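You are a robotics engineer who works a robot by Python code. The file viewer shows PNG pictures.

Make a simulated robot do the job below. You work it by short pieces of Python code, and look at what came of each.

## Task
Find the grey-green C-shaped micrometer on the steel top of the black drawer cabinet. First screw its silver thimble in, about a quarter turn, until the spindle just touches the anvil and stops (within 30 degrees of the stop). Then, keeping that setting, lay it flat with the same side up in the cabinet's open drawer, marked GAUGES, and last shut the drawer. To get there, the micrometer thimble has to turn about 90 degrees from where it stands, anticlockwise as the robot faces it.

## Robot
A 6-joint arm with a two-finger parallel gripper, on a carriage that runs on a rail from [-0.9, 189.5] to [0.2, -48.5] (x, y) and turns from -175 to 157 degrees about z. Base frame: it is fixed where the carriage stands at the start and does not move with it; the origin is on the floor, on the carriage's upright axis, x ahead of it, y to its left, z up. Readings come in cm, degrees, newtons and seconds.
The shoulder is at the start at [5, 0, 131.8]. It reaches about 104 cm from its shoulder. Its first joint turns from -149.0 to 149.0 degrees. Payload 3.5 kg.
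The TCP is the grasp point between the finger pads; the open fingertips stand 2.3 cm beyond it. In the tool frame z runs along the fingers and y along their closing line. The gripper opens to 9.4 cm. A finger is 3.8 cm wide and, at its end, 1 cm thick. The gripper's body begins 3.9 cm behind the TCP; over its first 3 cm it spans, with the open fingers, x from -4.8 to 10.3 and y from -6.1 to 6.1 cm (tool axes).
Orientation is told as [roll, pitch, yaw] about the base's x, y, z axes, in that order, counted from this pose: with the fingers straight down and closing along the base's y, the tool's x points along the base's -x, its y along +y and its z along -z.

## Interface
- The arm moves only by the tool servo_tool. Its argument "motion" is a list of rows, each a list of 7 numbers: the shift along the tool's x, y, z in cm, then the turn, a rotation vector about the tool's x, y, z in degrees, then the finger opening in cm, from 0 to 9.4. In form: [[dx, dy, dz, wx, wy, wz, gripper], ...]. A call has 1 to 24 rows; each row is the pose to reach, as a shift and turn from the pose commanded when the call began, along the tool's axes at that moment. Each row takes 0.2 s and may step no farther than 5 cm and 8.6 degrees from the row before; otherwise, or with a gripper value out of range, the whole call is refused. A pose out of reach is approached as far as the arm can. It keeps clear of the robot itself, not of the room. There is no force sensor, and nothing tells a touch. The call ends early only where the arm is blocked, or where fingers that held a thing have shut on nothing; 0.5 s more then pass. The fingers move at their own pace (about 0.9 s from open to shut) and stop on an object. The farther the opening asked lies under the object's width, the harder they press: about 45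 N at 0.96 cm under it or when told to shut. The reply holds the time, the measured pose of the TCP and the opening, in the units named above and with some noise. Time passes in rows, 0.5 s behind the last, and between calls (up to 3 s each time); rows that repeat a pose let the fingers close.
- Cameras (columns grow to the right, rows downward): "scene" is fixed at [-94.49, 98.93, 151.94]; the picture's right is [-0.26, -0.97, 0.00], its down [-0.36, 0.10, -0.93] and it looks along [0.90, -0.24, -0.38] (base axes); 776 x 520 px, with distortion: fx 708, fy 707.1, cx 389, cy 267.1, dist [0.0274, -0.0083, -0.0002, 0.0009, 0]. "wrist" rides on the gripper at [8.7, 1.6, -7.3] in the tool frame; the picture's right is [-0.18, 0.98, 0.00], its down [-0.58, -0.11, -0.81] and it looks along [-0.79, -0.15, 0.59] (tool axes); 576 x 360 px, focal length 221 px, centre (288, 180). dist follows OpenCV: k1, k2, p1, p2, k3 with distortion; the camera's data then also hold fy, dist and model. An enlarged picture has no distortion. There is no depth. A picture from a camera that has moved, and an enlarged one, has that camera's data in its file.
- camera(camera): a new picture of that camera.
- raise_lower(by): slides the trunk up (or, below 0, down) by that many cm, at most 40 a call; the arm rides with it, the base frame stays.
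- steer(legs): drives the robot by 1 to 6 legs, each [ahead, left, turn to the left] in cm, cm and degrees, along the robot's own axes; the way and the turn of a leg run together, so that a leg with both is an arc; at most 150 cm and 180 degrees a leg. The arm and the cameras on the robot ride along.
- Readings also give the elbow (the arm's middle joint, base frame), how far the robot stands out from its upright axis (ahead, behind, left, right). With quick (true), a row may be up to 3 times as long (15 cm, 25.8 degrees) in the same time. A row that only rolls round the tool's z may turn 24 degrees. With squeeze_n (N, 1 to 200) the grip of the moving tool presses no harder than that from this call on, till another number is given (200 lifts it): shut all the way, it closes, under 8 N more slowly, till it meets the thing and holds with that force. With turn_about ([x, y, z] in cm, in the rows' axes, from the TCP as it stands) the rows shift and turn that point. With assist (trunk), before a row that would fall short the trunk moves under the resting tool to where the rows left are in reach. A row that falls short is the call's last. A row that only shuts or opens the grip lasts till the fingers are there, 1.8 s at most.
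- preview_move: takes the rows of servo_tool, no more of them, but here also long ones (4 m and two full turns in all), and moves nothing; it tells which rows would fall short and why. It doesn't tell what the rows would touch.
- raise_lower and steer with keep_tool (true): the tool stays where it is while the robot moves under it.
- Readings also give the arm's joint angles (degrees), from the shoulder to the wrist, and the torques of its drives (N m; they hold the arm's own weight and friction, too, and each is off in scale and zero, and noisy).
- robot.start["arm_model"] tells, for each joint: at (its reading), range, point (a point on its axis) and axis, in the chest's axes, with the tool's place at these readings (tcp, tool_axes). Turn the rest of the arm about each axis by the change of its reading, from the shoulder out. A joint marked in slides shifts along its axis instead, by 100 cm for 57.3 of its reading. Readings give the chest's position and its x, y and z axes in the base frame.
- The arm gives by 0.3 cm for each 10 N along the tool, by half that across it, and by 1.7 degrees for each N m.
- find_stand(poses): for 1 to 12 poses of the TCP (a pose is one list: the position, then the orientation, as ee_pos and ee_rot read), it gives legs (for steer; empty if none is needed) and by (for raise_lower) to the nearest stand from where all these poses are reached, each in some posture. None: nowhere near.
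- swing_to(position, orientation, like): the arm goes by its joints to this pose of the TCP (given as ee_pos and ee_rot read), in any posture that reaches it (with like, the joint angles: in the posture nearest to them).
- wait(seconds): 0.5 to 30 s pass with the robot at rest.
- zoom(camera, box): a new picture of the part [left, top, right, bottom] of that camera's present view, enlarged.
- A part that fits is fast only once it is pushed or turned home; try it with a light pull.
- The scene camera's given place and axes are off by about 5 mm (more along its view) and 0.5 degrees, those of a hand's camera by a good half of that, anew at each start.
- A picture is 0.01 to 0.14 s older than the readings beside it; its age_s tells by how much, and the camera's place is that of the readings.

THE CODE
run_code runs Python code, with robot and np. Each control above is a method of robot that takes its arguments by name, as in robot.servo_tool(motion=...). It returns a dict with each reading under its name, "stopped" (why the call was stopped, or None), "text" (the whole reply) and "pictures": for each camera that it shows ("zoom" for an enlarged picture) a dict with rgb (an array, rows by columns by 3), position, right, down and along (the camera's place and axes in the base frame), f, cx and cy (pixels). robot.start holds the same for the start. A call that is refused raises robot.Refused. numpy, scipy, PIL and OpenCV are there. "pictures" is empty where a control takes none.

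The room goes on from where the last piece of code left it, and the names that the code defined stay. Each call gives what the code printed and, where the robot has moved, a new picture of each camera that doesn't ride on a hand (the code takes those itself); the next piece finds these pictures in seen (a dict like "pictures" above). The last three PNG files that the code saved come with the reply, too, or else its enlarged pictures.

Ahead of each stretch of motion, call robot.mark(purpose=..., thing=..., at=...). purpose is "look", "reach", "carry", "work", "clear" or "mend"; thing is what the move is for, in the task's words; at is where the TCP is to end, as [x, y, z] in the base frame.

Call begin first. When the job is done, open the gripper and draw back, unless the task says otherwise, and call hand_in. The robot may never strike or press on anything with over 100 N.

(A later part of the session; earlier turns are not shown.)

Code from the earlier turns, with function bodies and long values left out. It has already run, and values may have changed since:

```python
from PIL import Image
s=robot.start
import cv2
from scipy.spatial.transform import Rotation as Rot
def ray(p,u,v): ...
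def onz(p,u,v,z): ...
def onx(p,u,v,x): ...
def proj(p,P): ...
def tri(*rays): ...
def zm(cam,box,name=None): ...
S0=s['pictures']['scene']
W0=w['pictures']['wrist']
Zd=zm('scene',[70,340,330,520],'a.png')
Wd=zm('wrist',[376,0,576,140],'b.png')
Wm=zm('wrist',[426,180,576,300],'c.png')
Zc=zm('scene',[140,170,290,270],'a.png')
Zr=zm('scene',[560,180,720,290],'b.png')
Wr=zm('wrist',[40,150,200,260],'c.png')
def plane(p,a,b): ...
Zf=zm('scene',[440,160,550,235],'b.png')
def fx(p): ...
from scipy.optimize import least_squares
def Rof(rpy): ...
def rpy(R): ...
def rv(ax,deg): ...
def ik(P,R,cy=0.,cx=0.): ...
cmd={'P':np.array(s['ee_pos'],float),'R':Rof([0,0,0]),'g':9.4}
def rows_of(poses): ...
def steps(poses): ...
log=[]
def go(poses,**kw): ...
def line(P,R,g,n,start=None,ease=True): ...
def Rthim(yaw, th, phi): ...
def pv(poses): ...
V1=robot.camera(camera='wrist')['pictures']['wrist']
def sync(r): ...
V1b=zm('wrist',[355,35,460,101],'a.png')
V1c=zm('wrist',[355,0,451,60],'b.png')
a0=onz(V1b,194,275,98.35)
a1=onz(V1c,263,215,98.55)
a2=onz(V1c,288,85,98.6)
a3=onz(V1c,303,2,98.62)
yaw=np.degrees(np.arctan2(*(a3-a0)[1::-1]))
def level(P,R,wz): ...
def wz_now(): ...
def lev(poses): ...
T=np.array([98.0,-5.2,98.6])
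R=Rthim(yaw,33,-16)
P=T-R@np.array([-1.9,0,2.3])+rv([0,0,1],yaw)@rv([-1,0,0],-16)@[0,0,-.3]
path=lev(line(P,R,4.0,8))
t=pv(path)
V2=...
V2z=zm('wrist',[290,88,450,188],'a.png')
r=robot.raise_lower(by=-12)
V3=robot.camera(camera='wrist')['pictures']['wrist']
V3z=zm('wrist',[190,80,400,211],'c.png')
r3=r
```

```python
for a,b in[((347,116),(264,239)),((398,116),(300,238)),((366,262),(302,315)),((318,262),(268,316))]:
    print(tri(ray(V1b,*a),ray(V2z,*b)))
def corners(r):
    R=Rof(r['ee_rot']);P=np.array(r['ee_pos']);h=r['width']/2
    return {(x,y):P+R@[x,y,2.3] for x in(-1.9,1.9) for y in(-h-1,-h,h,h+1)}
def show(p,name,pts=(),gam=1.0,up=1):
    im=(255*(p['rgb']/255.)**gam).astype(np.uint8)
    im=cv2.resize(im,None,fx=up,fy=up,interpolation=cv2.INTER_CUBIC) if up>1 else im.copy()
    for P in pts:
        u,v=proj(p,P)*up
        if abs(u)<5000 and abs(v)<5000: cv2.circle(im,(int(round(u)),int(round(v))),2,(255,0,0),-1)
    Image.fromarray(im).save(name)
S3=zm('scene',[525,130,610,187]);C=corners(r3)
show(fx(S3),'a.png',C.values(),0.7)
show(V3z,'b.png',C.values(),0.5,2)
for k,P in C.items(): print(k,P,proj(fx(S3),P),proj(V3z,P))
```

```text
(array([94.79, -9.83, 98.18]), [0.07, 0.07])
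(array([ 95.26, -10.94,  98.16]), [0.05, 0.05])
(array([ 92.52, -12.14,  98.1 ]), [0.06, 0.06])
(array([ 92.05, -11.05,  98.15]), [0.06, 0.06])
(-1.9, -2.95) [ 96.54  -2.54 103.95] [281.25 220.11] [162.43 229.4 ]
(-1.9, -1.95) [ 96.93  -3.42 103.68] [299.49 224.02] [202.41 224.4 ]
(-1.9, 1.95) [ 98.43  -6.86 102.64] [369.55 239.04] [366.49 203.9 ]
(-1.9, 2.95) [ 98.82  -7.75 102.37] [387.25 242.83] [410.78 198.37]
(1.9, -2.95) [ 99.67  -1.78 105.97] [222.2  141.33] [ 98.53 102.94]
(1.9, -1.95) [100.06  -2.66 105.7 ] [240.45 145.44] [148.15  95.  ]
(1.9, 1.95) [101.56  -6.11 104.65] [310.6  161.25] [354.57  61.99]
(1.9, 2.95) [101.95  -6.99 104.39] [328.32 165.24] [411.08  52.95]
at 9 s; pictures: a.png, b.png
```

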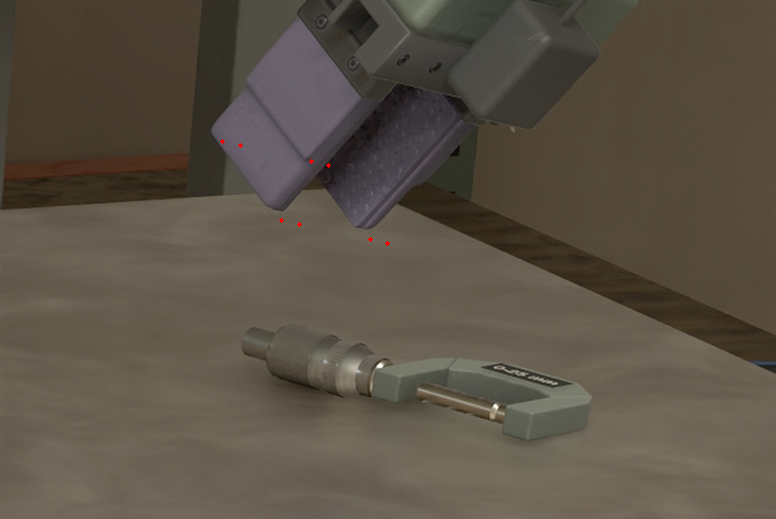

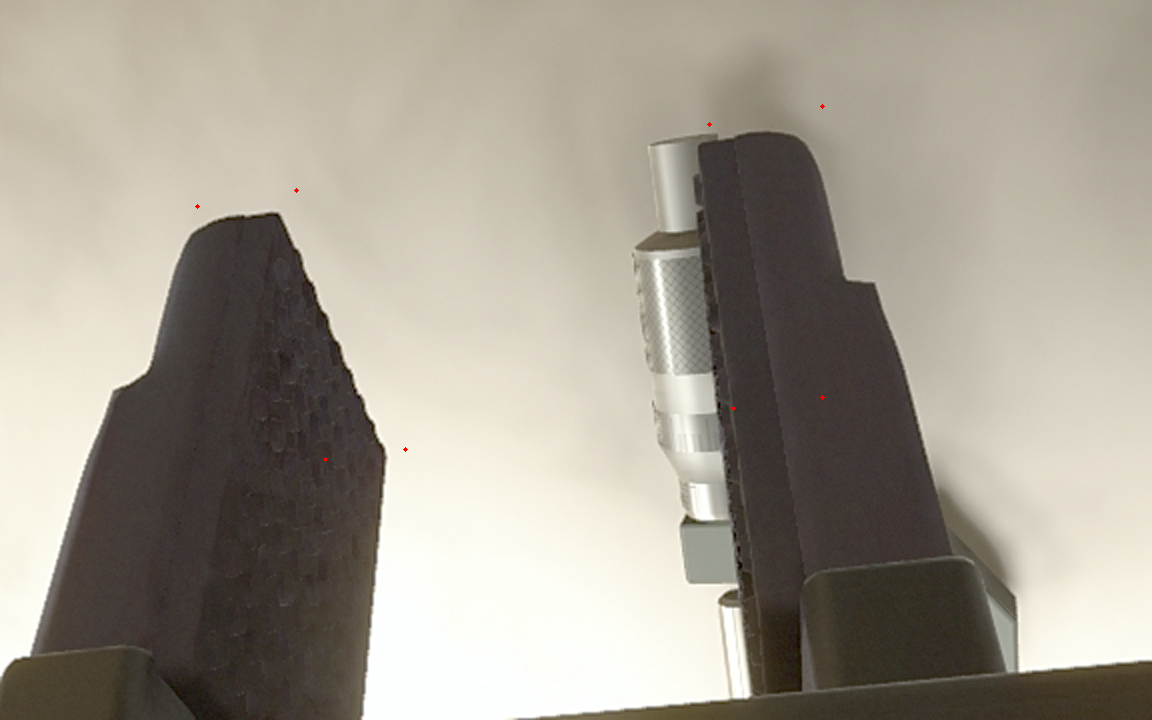

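```python
def crop(p,box,k,gam=0.7,grid=20,pts=()):
    x0,y0,x1,y1=box
    im=(255*(p['rgb'][y0:y1,x0:x1]/255.)**gam).astype(np.uint8)
    im=cv2.resize(im,None,fx=k,fy=k,interpolation=cv2.INTER_CUBIC)
    for x in range((x0//grid+1)*grid,x1,grid):
        cv2.line(im,((x-x0)*k,0),((x-x0)*k,8),(255,255,0),1);cv2.putText(im,str(x),((x-x0)*k-12,20),0,0.4,(255,255,0),1)
        for y in range((y0//grid+1)*grid,y1,grid): cv2.circle(im,((x-x0)*k,(y-y0)*k),1,(0,255,255),-1)
    for y in range((y0//grid+1)*grid,y1,grid):
        cv2.putText(im,str(y),(0,(y-y0)*k+4),0,0.4,(255,255,0),1)
    for P in pts:
        u,v=(proj(p,P)-[x0,y0])*k
        if abs(u)<5000 and abs(v)<5000: cv2.circle(im,(int(round(u)),int(round(v))),2,(255,0,0),-1)
    return im
def sv(im,n): Image.fromarray(im).save(n)
sv(crop(S3,(190,70,490,250),4),'a.png')
sv(crop(S3,(230,310,600,450),4),'b.png')
sv(np.hstack([crop(V3z,(300,55,400,325),4,1.2),crop(V2z,(140,55-30,330,325-30),4,0.8)]),'c.png')
```

```text
at 9 s; pictures: a.png, b.png, c.png
```

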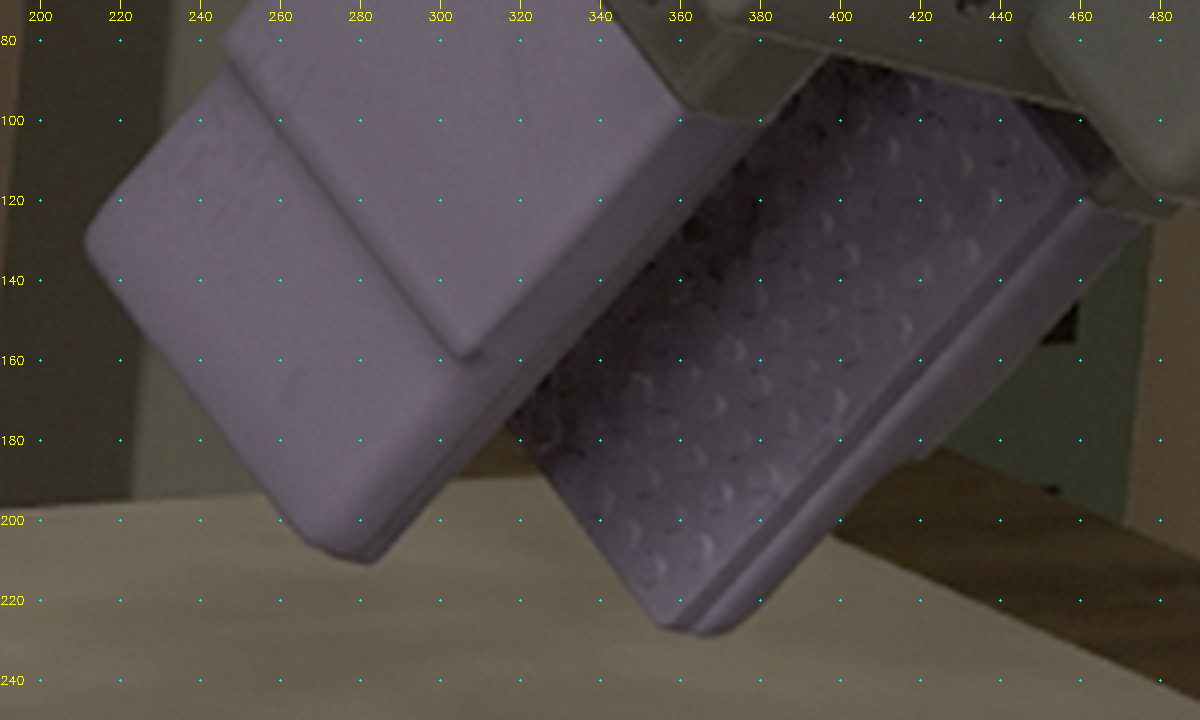

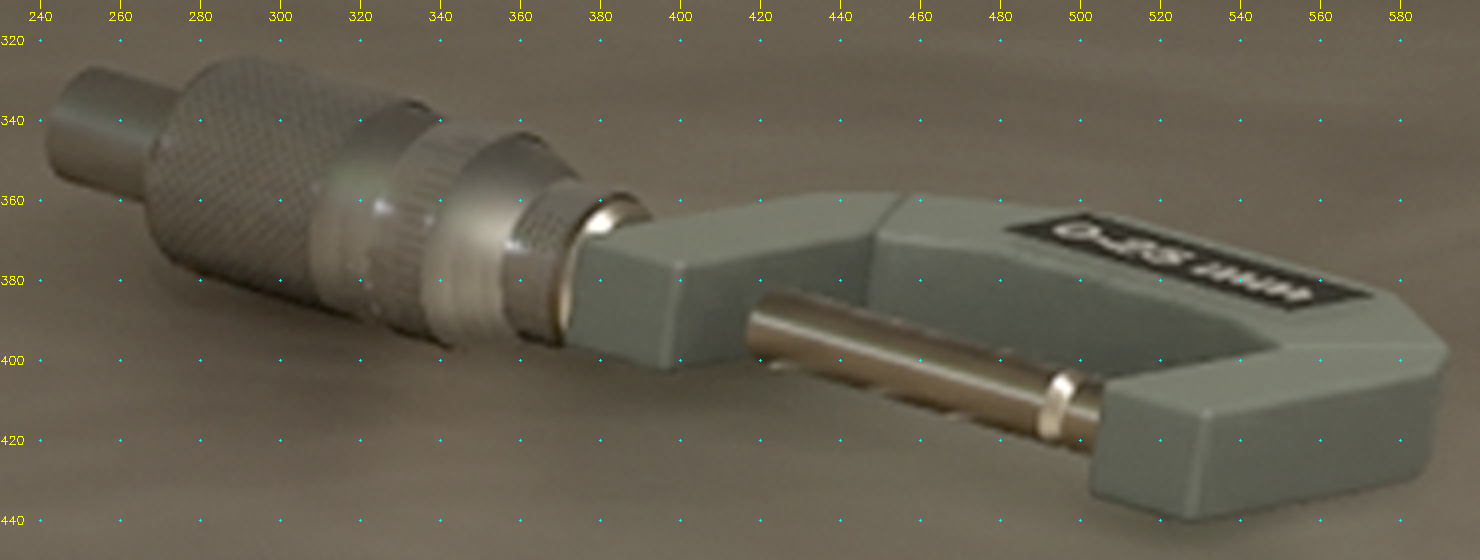

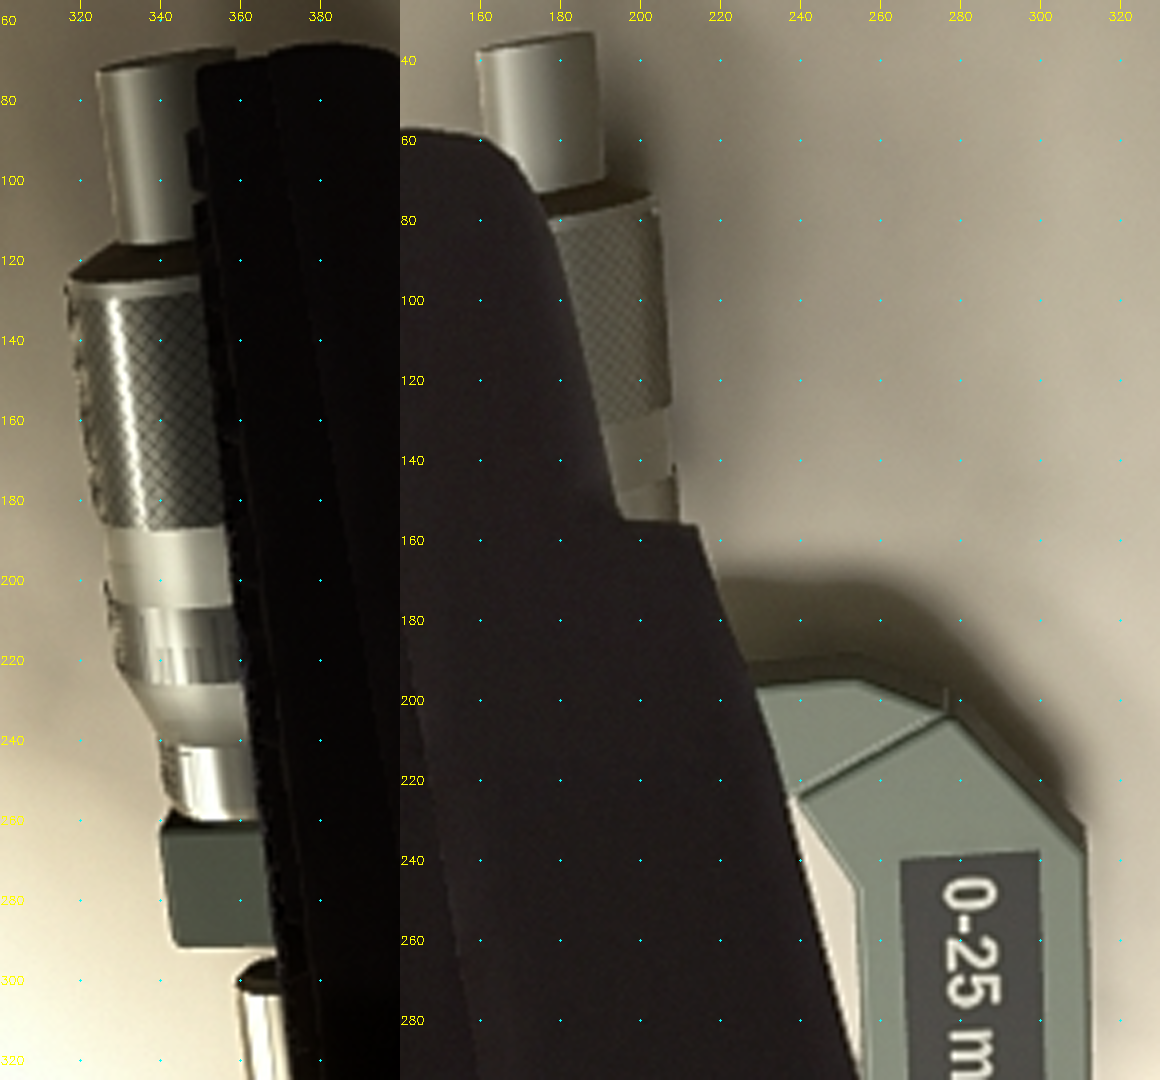

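```python
sv(crop(V1b,(140,10,420,350),3,0.6),'a.png')
sv(crop(V1c,(190,0,420,330),3,0.6),'b.png')
V3f=zm('wrist',[215,95,345,176]);sv(crop(V3f,(0,0,576,360),2,0.6),'c.png')
```

```text
at 9 s; pictures: a.png, b.png, c.png
```

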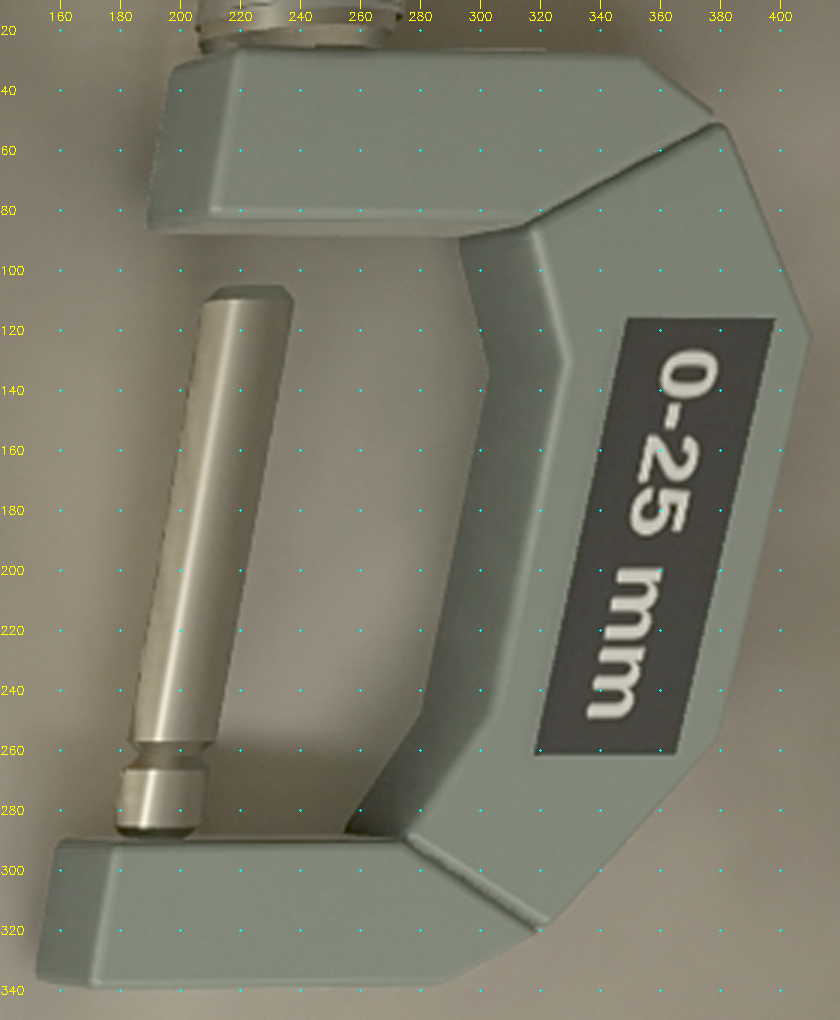

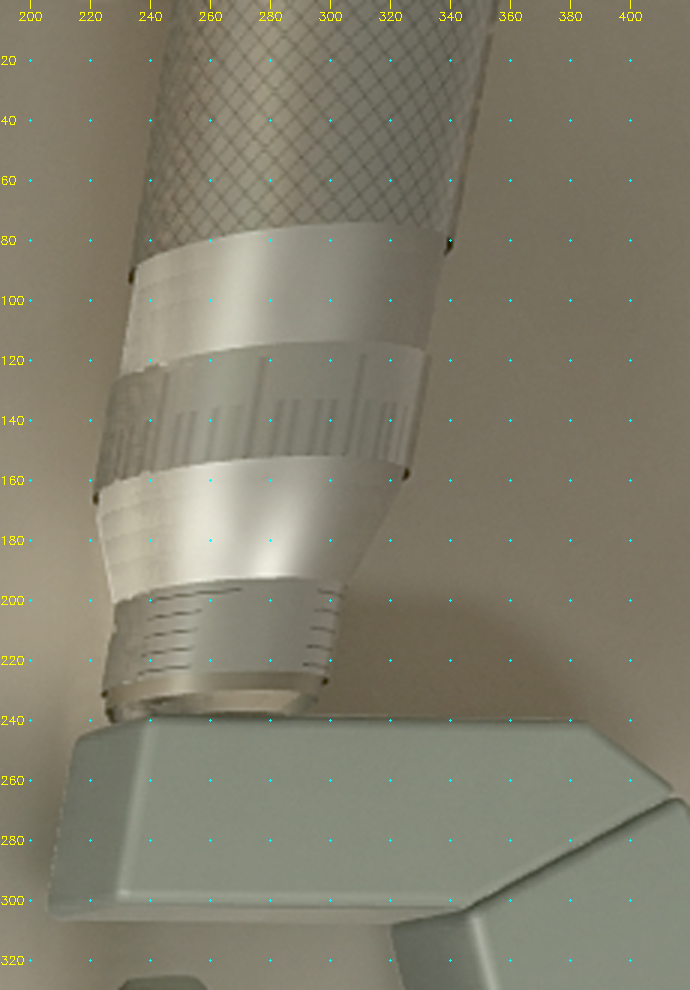

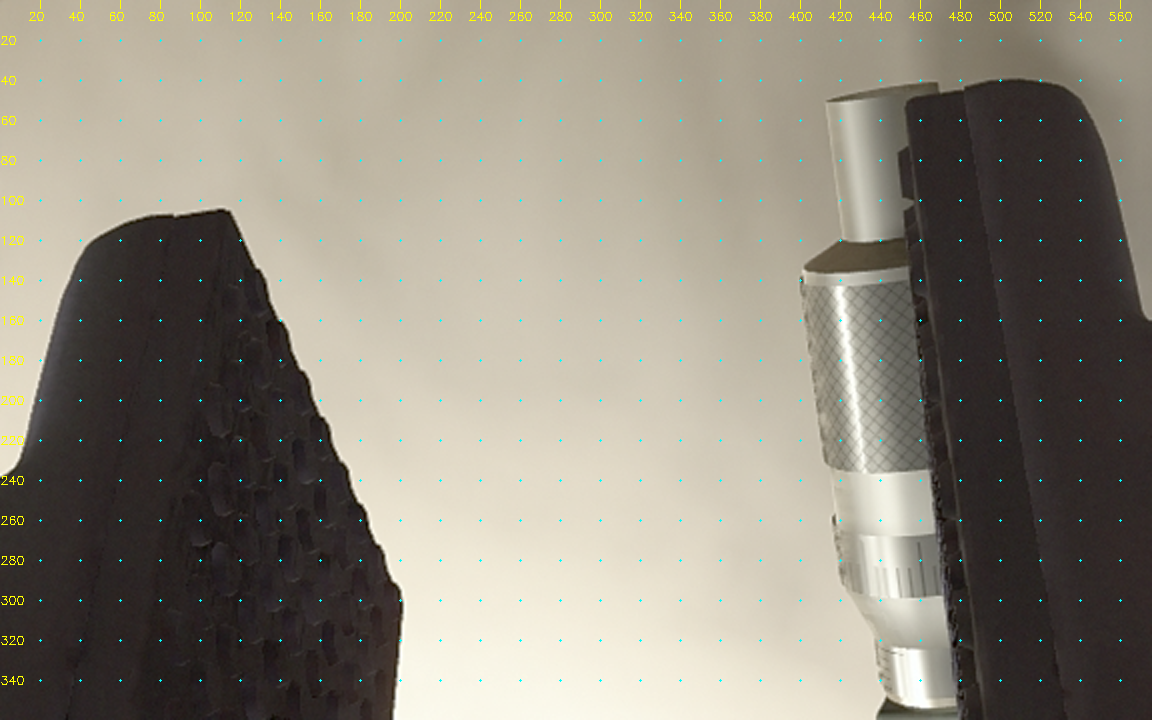

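```python
def Rcam(p): return np.column_stack([p['right'],p['down'],p['along']])
views={0:(s,W0),1:(log[0],V1),2:(log[1],V2),3:(r3,V3)}
ms=[];mr=[]
for k,(rr,p) in views.items():
    R=Rof(rr['ee_rot']);ms.append(R.T@(p['position']-rr['ee_pos']));mr.append(R.T@Rcam(p));print(ms[-1],Rot.from_matrix(mr[-1]).as_euler('xyz',degrees=True))
mP=np.mean(ms,0);mR=Rot.from_matrix(mr).mean().as_matrix()
sP=np.array(S0['position']);sR=Rot.from_matrix(Rcam(S0)).as_matrix()
OB={ # name: list of (view or 's', pic, u, v, sigma px)
'L1':[('s',S3,480.5,367,1),(1,V1b,349,116,1),(2,V2z,265,239.7,.7)],
'L2':[('s',S3,502,363,1),(1,V1b,398.5,116,1),(2,V2z,299.7,237.5,.7)],
'L3':[('s',S3,574.5,383.3,1),(1,V1b,365.3,261.3,1),(2,V2z,302,315,1)],
'L4':[('s',S3,553,387.7,1),(1,V1b,317.7,261.5,1),(2,V2z,268,316,1)],
'B1':[('s',S3,375,369,1.5),(1,V1b,218.5,26,1.5),(3,V3z,340,262,1.5)],
'B2':[('s',S3,399.5,376,1.5),(1,V1b,209,82,1.5),(3,V3z,343.5,292,1.5)],
'A1':[('s',S3,531.5,413.5,1.5),(1,V1b,170,339,1.5)],
'A2':[('s',S3,528,440.5,1.5),(1,V1b,151,336,1.5)],
'RE':[('s',S3,251.5,340,1.5),(2,V2z,173.7,36,1.5),(3,V3f,441,47,3)],
'K0':[('s',S3,324,361,2),(1,V1c,286.5,87,2)],
'GAP':[('s',S3,495,411,1.5),(1,V1b,196,261,1.5)],
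'pin':[('s',Zc,321,336,3),(0,Wm,456,104,2)],
'mag':[('s',Zd,488,149,3),(0,Wd,254,253,3)],
'tape':[('s',Zd,289,250,3),(0,Wd,493,117,3)],
'hand':[('s',Zr,562,375,4),(0,Wr,187,138,4)],
}
FS=[(3,S3,-1,1,355.5,227,1),(3,S3,-1,-1,284,210.5,1),(0,Zf,1,-1,551,430,2),(0,Zf,-1,-1,491,386,2),(0,Zf,1,1,202,461,2)]
FW=[(3,V3f,1,-1,114,104,2),(3,V3f,-1,-1,201.5,297,2),(3,V3f,1,1,453,49,2),(0,Wd,1,1,55,251,2),(0,W0,1,-1,194,126,1),(0,W0,-1,-1,222,167,1)]
def pin_(p,Pc,Rc_,P):
    c=Rc_.T@(P-Pc);return np.array([p['cx']+p['f']*c[0]/c[2],p['cy']+p['f']*c[1]/c[2]])
def dR(v): return Rot.from_rotvec(np.radians(v)).as_matrix()
def bundle():
    names=list(OB);vk=list(views);nv=len(vk)
    def unpack(x):
        sc=(sP+x[0:3],dR(x[3:6])@sR);mt=(mP+x[6:9],dR(x[9:12])@mR);fg=x[12:15]+[1.85,0.03,2.25]
        vs={k:(np.array(views[k][0]['ee_pos'])+x[15+6*i:18+6*i],dR(x[18+6*i:21+6*i])@Rof(views[k][0]['ee_rot'])) for i,k in enumerate(vk)}
        pts=dict(zip(names,x[15+6*nv:].reshape(-1,3)));return sc,mt,fg,vs,pts
    def res(x):
        sc,mt,fg,vs,pts=unpack(x)
        o=[x[0:3]/0.5,x[3:6]/0.4,x[6:9]/0.2,x[9:12]/0.25,x[12:15]/0.06]
        for i in range(nv): o+=[x[15+6*i:18+6*i]/0.05,x[18+6*i:21+6*i]/0.1]
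        for nm in names:
            for k,p,u,v,sg in OB[nm]:
                cam=sc if k=='s' else (vs[k][0]+vs[k][1]@mt[0],vs[k][1]@mt[1])
                o.append((pin_(p,*cam,pts[nm])-[u,v])/sg)
        for k,p,a,b,u,v,sg in FS:
            q=np.array([a*fg[0],b*(views[k][0]['width']/2+fg[1]),fg[2]]);o.append((pin_(p,*sc,vs[k][0]+vs[k][1]@q)-[u,v])/sg)
        for k,p,a,b,u,v,sg in FW:
            q=np.array([a*fg[0],b*(views[k][0]['width']/2+fg[1]),fg[2]]);o.append((pin_(p,*mt,q)-[u,v])/sg)
        return np.concatenate(o)
    x0=np.concatenate([np.zeros(15+6*nv)]+[tri(*[ray(fx(p) if k=='s' else p,u,v) for k,p,u,v,_ in OB[nm]])[0] for nm in names])
    sol=least_squares(res,x0);sd=np.sqrt(np.diag(np.linalg.inv(sol.jac.T@sol.jac)))
    print('chi2',2*sol.cost,'dof',len(sol.fun)-len(x0));print(sol.x[:15]);print(sol.x[15:15+6*nv].reshape(-1,6))
    out=unpack(sol.x)
    for i,nm in enumerate(names): print(nm,out[4][nm],sd[15+6*nv+3*i:18+6*nv+3*i])
    return out
sc,mt,fg,vs,pts=bundle()
def cs(p):
    q=dict(p);q['position']=sc[0];q['right'],q['down'],q['along']=sc[1].T;return q
def cw(p,pose=None):
    q=dict(p)
    if pose is None:
        R=Rcam(p)@mR.T;P=p['position']-R@mP
    else: P,R=pose
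    q['position']=P+R@mt[0];q['right'],q['down'],q['along']=(R@mt[1]).T;return q
ax=pts['RE']-pts['GAP'];ax/=np.linalg.norm(ax);print('yaw',np.degrees(np.arctan2(ax[1],ax[0])),'tilt',np.degrees(np.arcsin(ax[2])))
```

```text
[ 8.62  1.68 -7.15] [-53.61   0.13 100.72]
[ 8.66  1.57 -7.17] [-53.73  -0.07 100.48]
[ 8.69  1.72 -7.08] [-53.62  -0.03 100.67]
[ 8.64  1.64 -7.25] [-53.82  -0.02 100.61]
chi2 19.441879708637185 dof 51
[ 0.45  0.58  0.54 -0.2   0.1   0.04  0.11  0.15 -0.22 -0.08  0.14 -0.04
 -0.03  0.04  0.03]
[[-0.01 -0.01 -0.01  0.01 -0.01  0.01]
 [ 0.01  0.02  0.    0.01 -0.01  0.01]
 [ 0.01 -0.01 -0.01 -0.01 -0.02 -0.01]
 [-0.01 -0.    0.01  0.02  0.    0.  ]]
L1 [ 94.92 -10.06  98.57] [0.07 0.06 0.07]
L2 [ 95.39 -11.13  98.52] [0.07 0.06 0.07]
L3 [ 92.66 -12.32  98.43] [0.07 0.06 0.08]
L4 [ 92.19 -11.24  98.47] [0.07 0.06 0.07]
B1 [95.11 -6.29 98.68] [0.06 0.05 0.08]
B2 [94.15 -6.7  98.66] [0.06 0.06 0.08]
A1 [89.36 -8.9  98.48] [0.07 0.06 0.09]
A2 [89.37 -8.86 97.57] [0.07 0.07 0.09]
RE [100.61  -4.6   98.43] [0.07 0.06 0.09]
K0 [97.7  -5.86 98.35] [0.08 0.07 0.11]
GAP [91.13 -8.65 98.14] [0.07 0.06 0.09]
pin [ 64.8  101.38  97.98] [0.49 0.24 0.25]
mag [59.82 97.24 58.48] [0.69 0.31 0.57]
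tape [ 45.61 112.92  60.66] [0.47 0.35 0.46]
hand [ 54.2  -18.18  84.27] [1.07 0.99 0.58]
yaw 23.178398788450508 tilt 1.6098491837962432
at 9 s; pictures: none, as the robot has not moved
```

```python
q=cw(V1c,vs[1]);print('dia',np.linalg.norm(np.cross(ray(q,233,92)[1],ray(q,340,82)[1]))*np.linalg.norm(pts['K0']-q['position']))
yaw=23.2;ah=np.array([np.cos(np.radians(yaw)),np.sin(np.radians(yaw)),0]);al=np.array([-ah[1],ah[0],0])
T=pts['GAP']+ax*((pts['K0']-pts['GAP'])@ax+0.6);print(T)
from scipy.optimize import brentq
def tpose(T,th,phi,d=0.28):
    R=Rthim(yaw,th,phi);return T-R@np.array([-1.9,0,2.3])+rv([0,0,1],yaw)@rv([-1,0,0],phi)@[0,0,-d],R
def wzof(P,R): return P[2]-17.2*R[2,2]
def tlevel(T,phi,wz,d=0.28):
    th=brentq(lambda t:wzof(*tpose(T,t,phi,d))-wz,15,60);return (*tpose(T,th,phi,d),th)
Pg,Rg=tpose(T,38,-15.5);WZ=wzof(Pg,Rg)
for phi in(-15.5,-8,0,8,17):
    P,R,th=tlevel(T,phi,WZ);print(phi,round(th,1),P,ik(P,R),'low',min((P+R@[-1.9,y,2.3])[2] for y in(-2.3,2.3)),'body',min((P+R@[-4.8,y,-3.9])[2] for y in(-6.1,6.1)))
path=lev(line(Pg,Rg,2.6,4));t=pv(path);print(t)
if t.startswith('every'):
    robot.mark(purpose='reach',thing='micrometer thimble',at=[float(v) for v in Pg])
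    r=go(path);print(r['text']);r4=r
    S4=zm('scene',[525,130,610,187]);V4=zm('wrist',[215,85,375,185])
    C=corners(r);show(cs(S4),'a.png',[*C.values(),T],0.7,2);show(cw(V4),'b.png',[*C.values(),T,pts['RE'],pts['B1']],0.7,2)
```

```text
dia 1.8455247591348232
[98.25 -5.61 98.35]
-15.5 38.0 [ 98.61  -6.24 100.96] [  9.15  86.4  114.02  33.75 -65.96 145.62] low 97.4702930572017 body 99.44228099299413
-8 40.3 [ 98.36  -5.97 101.03] [  8.16  84.71 114.02  29.51 -60.19 143.56] low 97.75738465762431 body 100.05237896977508
0 41.1 [ 98.17  -5.64 101.06] [  6.95  83.39 114.02  23.66 -55.36 142.38] low 98.0747578490801 body 100.84114739195228
8 40.3 [ 98.06  -5.28 101.03] [  5.55  82.5  114.02  16.11 -51.81 142.7 ] low 97.75738465762431 body 100.05237896977508
17 37.3 [ 98.04  -4.83 100.94] [  3.68  82.05 114.02   5.01 -49.77 145.51] low 97.41453759654816 body 99.33790844949557
every row is in reach
stopped None | pos [98.69, -6.28, 106.83] cmd [ 98.61  -6.24 106.8 ] | rot [-19.1, 36.2, -168.4] cmd [ -19.39   36.39 -168.59] | w 2.64 | tq [0.43, -0.23, -0.18, 0.01, 0.7, 0.4, -0.06]
t: 10.4
ee_pos: [98.69, -6.28, 106.83]
ee_rot: [-19.1, 36.2, -168.4]
width: 2.64
joint angles: [9.1, 0.0, 13.3, 13.3, 33.4, -66.0, 145.7]
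joint torques: [0.43, -0.23, -0.18, 0.01, 0.7, 0.4, -0.06]
elbow: [80.5, -12.16, 119.82]
joints allow a turn about the tool's z of: [20.0, -310.0]
trunk travel left (down, up): [-72.3, 24.7]
robot x, y, heading: [-0.29, 0.07, -0.1]
stands out: [104.7, 28.7, 210.6, 69.6]
chest position: [0.06, -0.04, 119.78]
chest axes: [[1.0, 0.0, -0.0001], [0.0, 1.0, -0.0001], [0.0001, 0.0001, 1.0]]
at 10 s; pictures: scene, a.png, b.png
```

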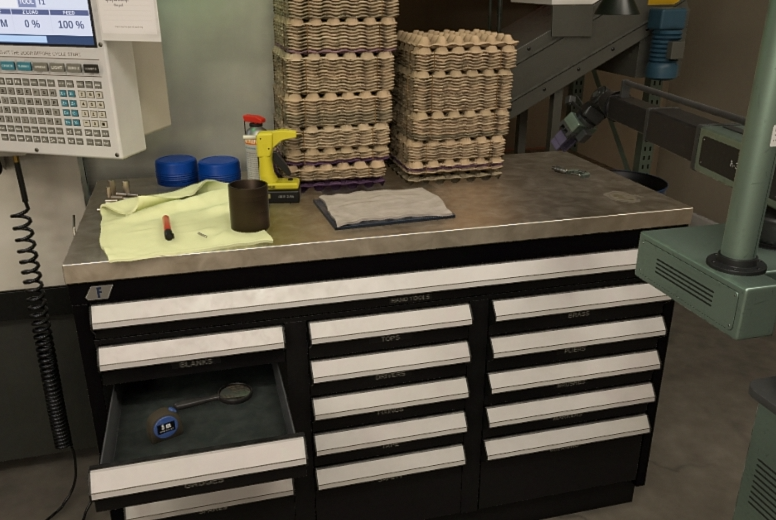

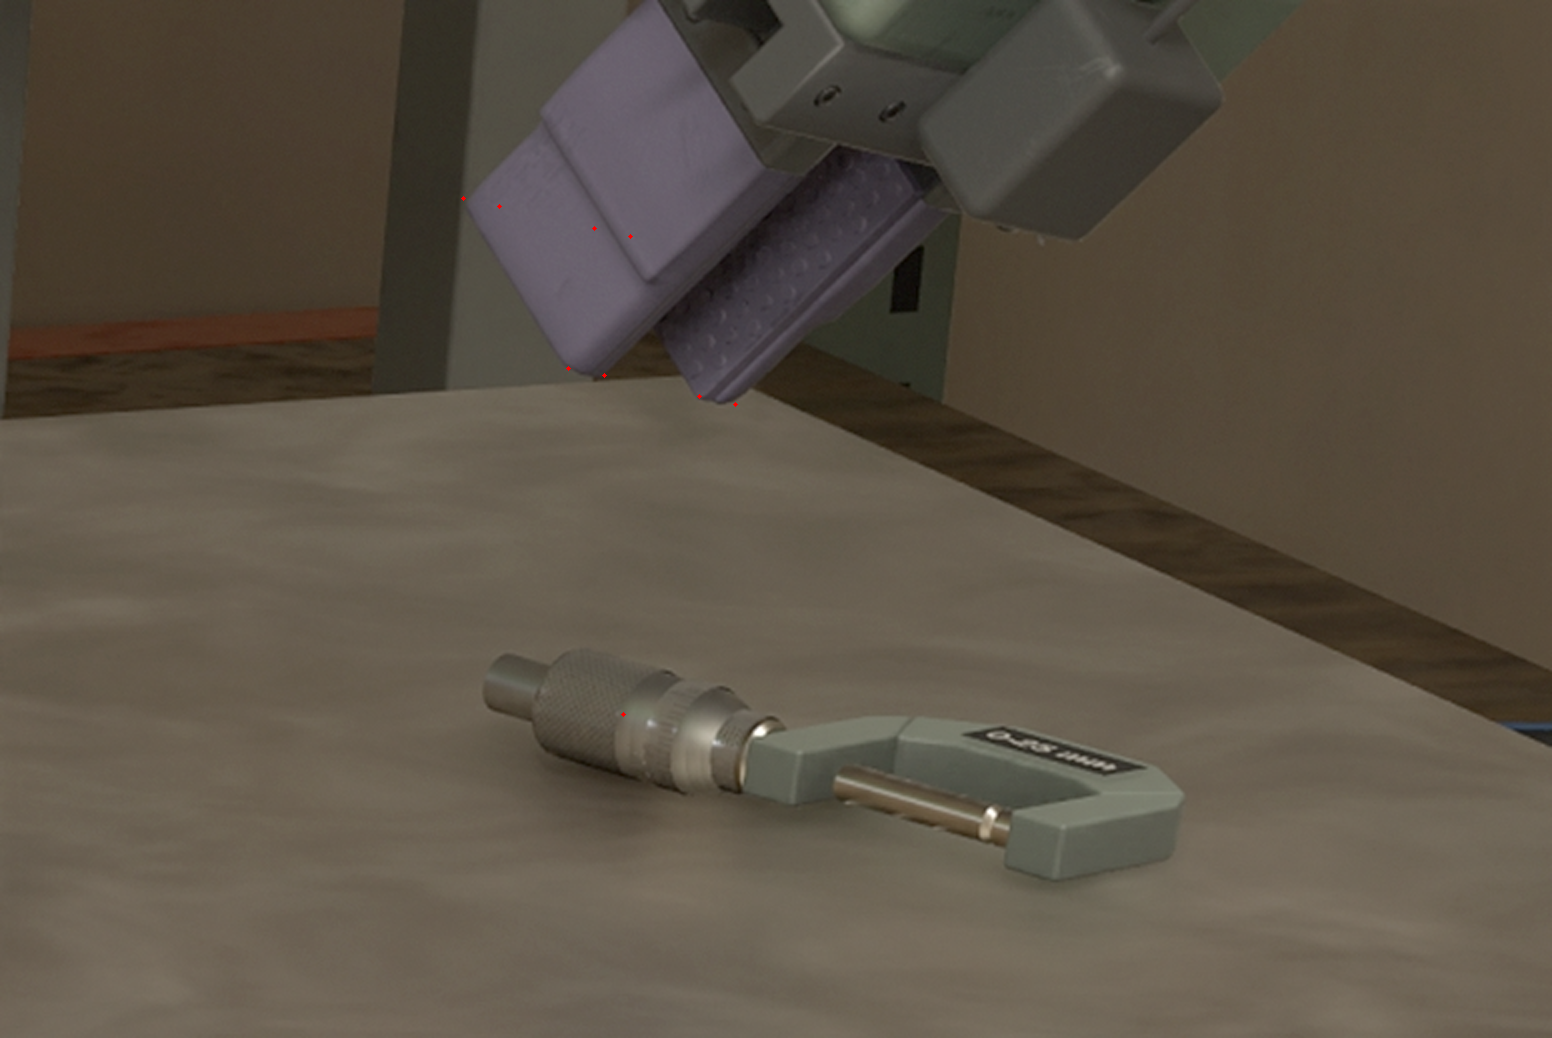

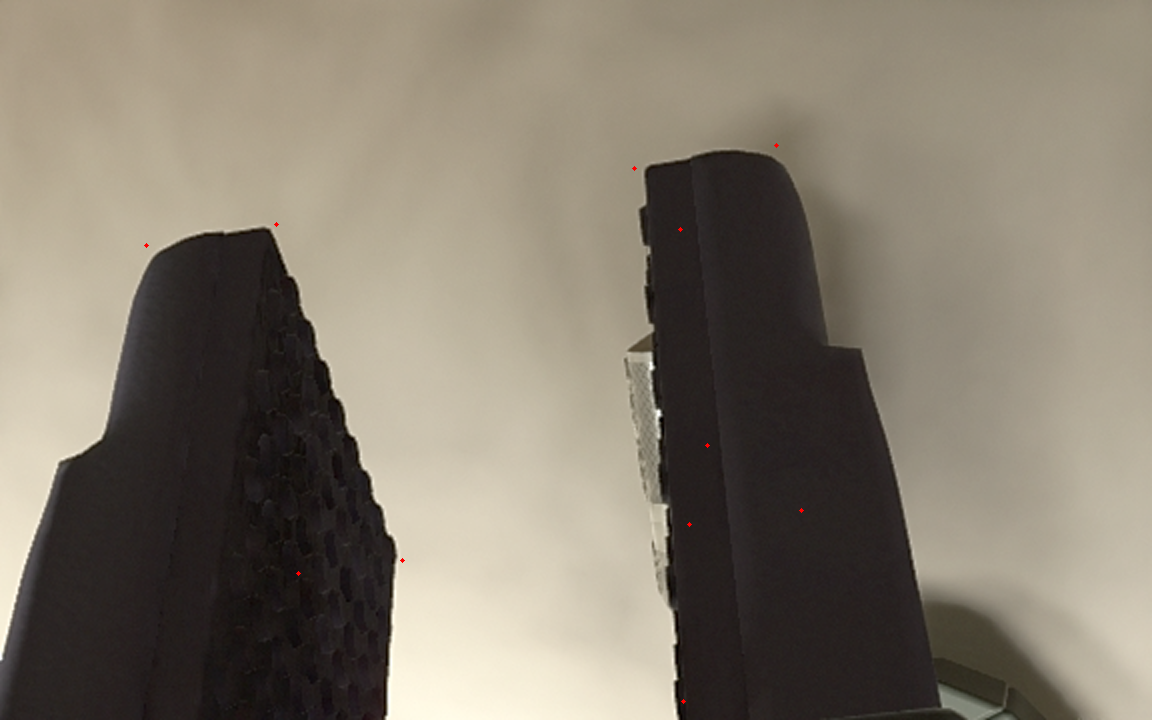

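```python
def lift(by):
    r=robot.raise_lower(by=float(by));cmd['P']=cmd['P']+[0,0,by];log.append(r)
    print('stopped',r['stopped'],'| pos',r['ee_pos'],'cmd',cmd['P'],'| rot',r['ee_rot'],'| w',r['width'],'| tq',r['joint torques'],'chest',r['chest position']);return r
def look(r,extra=()):
    Sx=zm('scene',[525,135,610,192]);Vx=zm('wrist',[205,105,385,218])
    C=corners(r);show(cs(Sx),'a.png',[*C.values(),*extra],0.7,2);show(cw(Vx),'b.png',[*C.values(),*extra],0.8,2);return Sx,Vx
r=lift(-5.85);r5=r
S5,V5=look(r,[T,pts['RE'],pts['B1'],pts['L3'],pts['A1']])
V5t=zm('wrist',[245,150,341,210],'c.png')
```

```text
stopped None | pos [98.65, -6.27, 100.86] cmd [ 98.61  -6.24 100.95] | rot [-19.1, 36.3, -168.4] | w 2.64 | tq [-0.21, -0.22, 0.27, 0.31, 0.57, 0.3, 0.01] chest [-0.01, 0.06, 113.96]
at 12 s; pictures: scene, a.png, b.png, c.png
```

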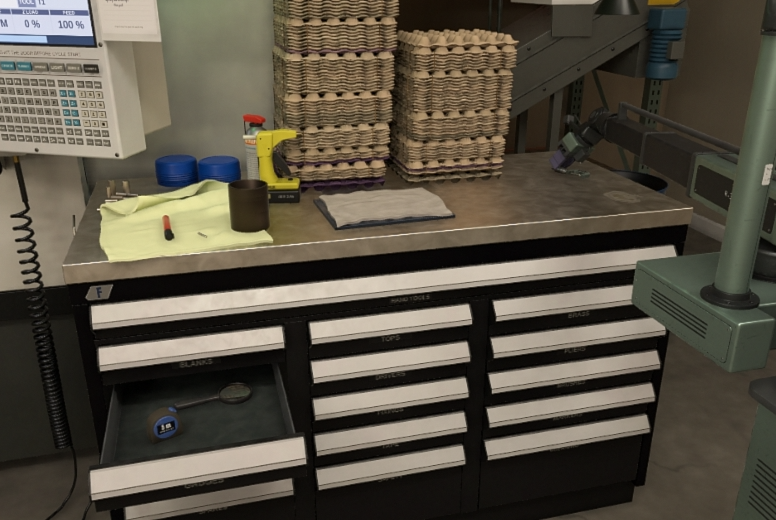

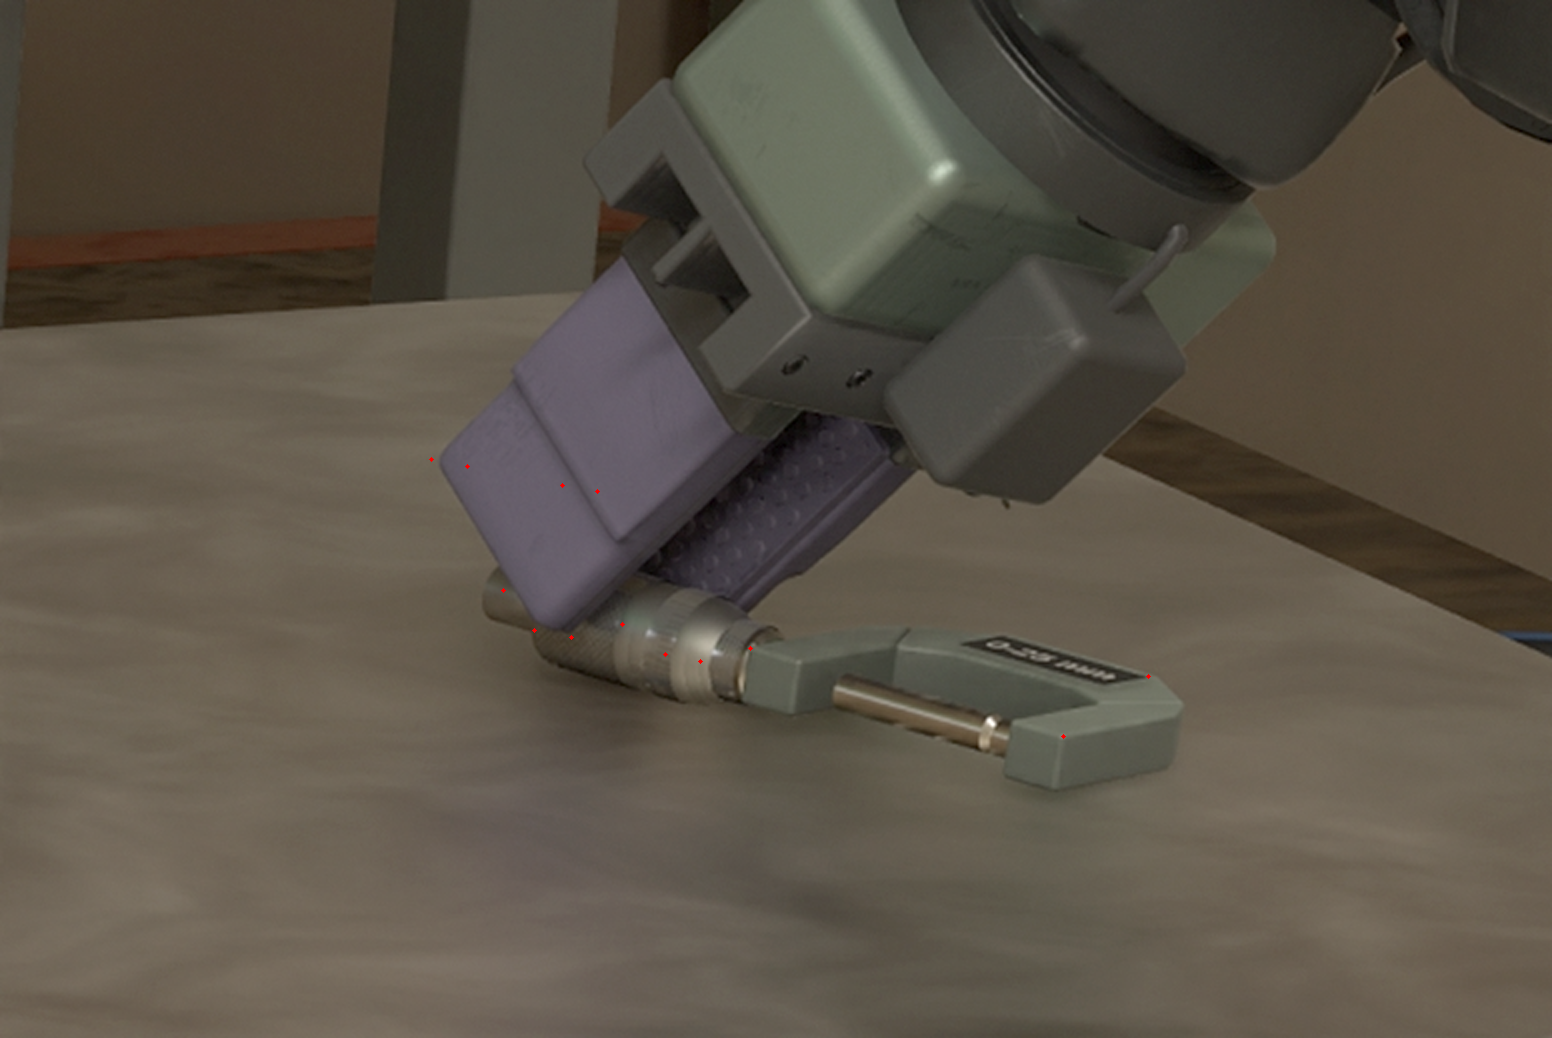

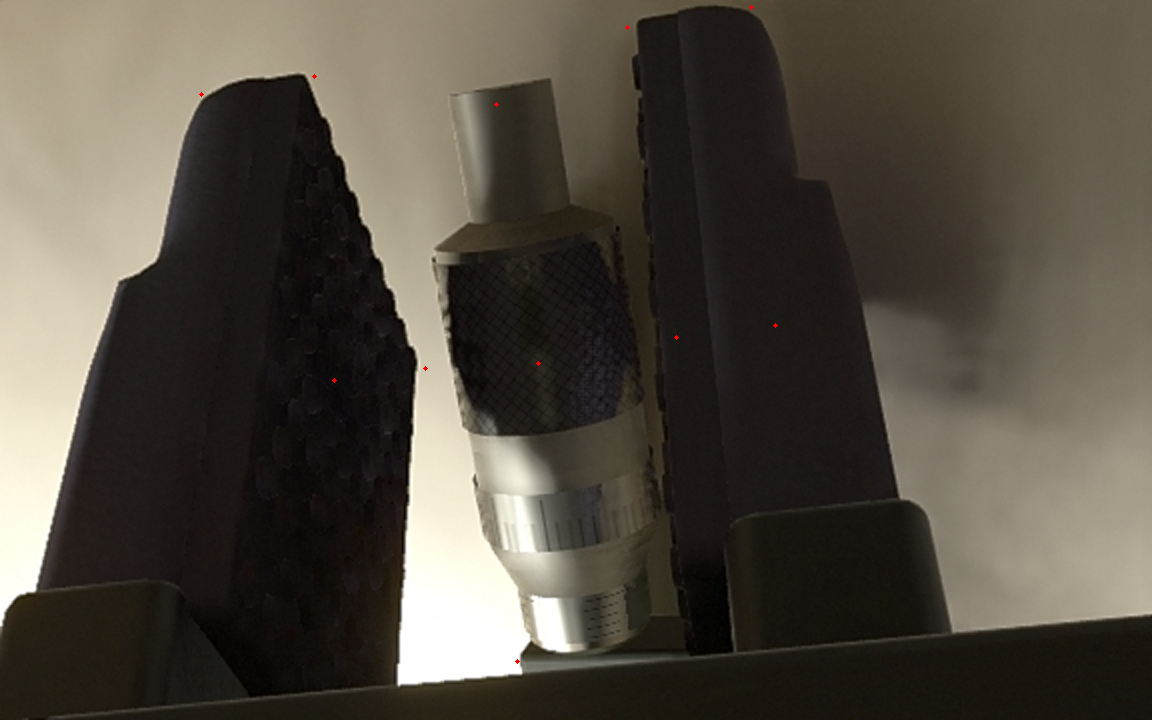

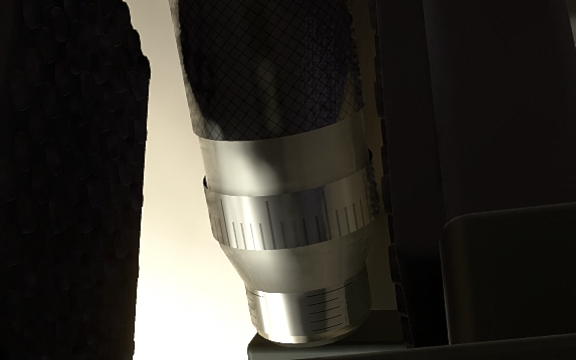

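```python
robot.mark(purpose='work',thing='micrometer thimble',at=[float(v) for v in tlevel(T,17,WZ)[0]])
r=go([(cmd['P'],cmd['R'],1.2)],squeeze_n=15)
if 1.5<r['width']<2.1:
    WZ=wz_now()
    path=[(*tlevel(T,ph,WZ)[:2],1.2) for ph in(-13,-9,-4.5,0)]
    t=pv(path);print(t)
    if t.startswith('every'): r=go(path)
r6=r
S6,V6=look(r,[T,pts['RE'],pts['B1'],pts['L3'],pts['A1']])
V6t=zm('wrist',[245,150,341,210],'c.png')
```

```text
stopped None | pos [98.65, -6.27, 100.87] cmd [ 98.61  -6.24 100.95] | rot [-19.1, 36.3, -168.4] cmd [ -19.39   36.39 -168.59] | w 1.71 | tq [-0.01, -0.2, 0.21, 0.31, 0.73, 0.48, -0.04]
every row is in reach
stopped None | pos [98.16, -5.74, 100.96] cmd [ 98.17  -5.64 101.06] | rot [0.0, 41.1, -156.9] cmd [  -0.     41.14 -156.8 ] | w 1.71 | tq [-0.38, -0.23, 0.22, 0.27, 0.43, 0.5, 0.03]
at 14 s; pictures: scene, a.png, b.png, c.png
```

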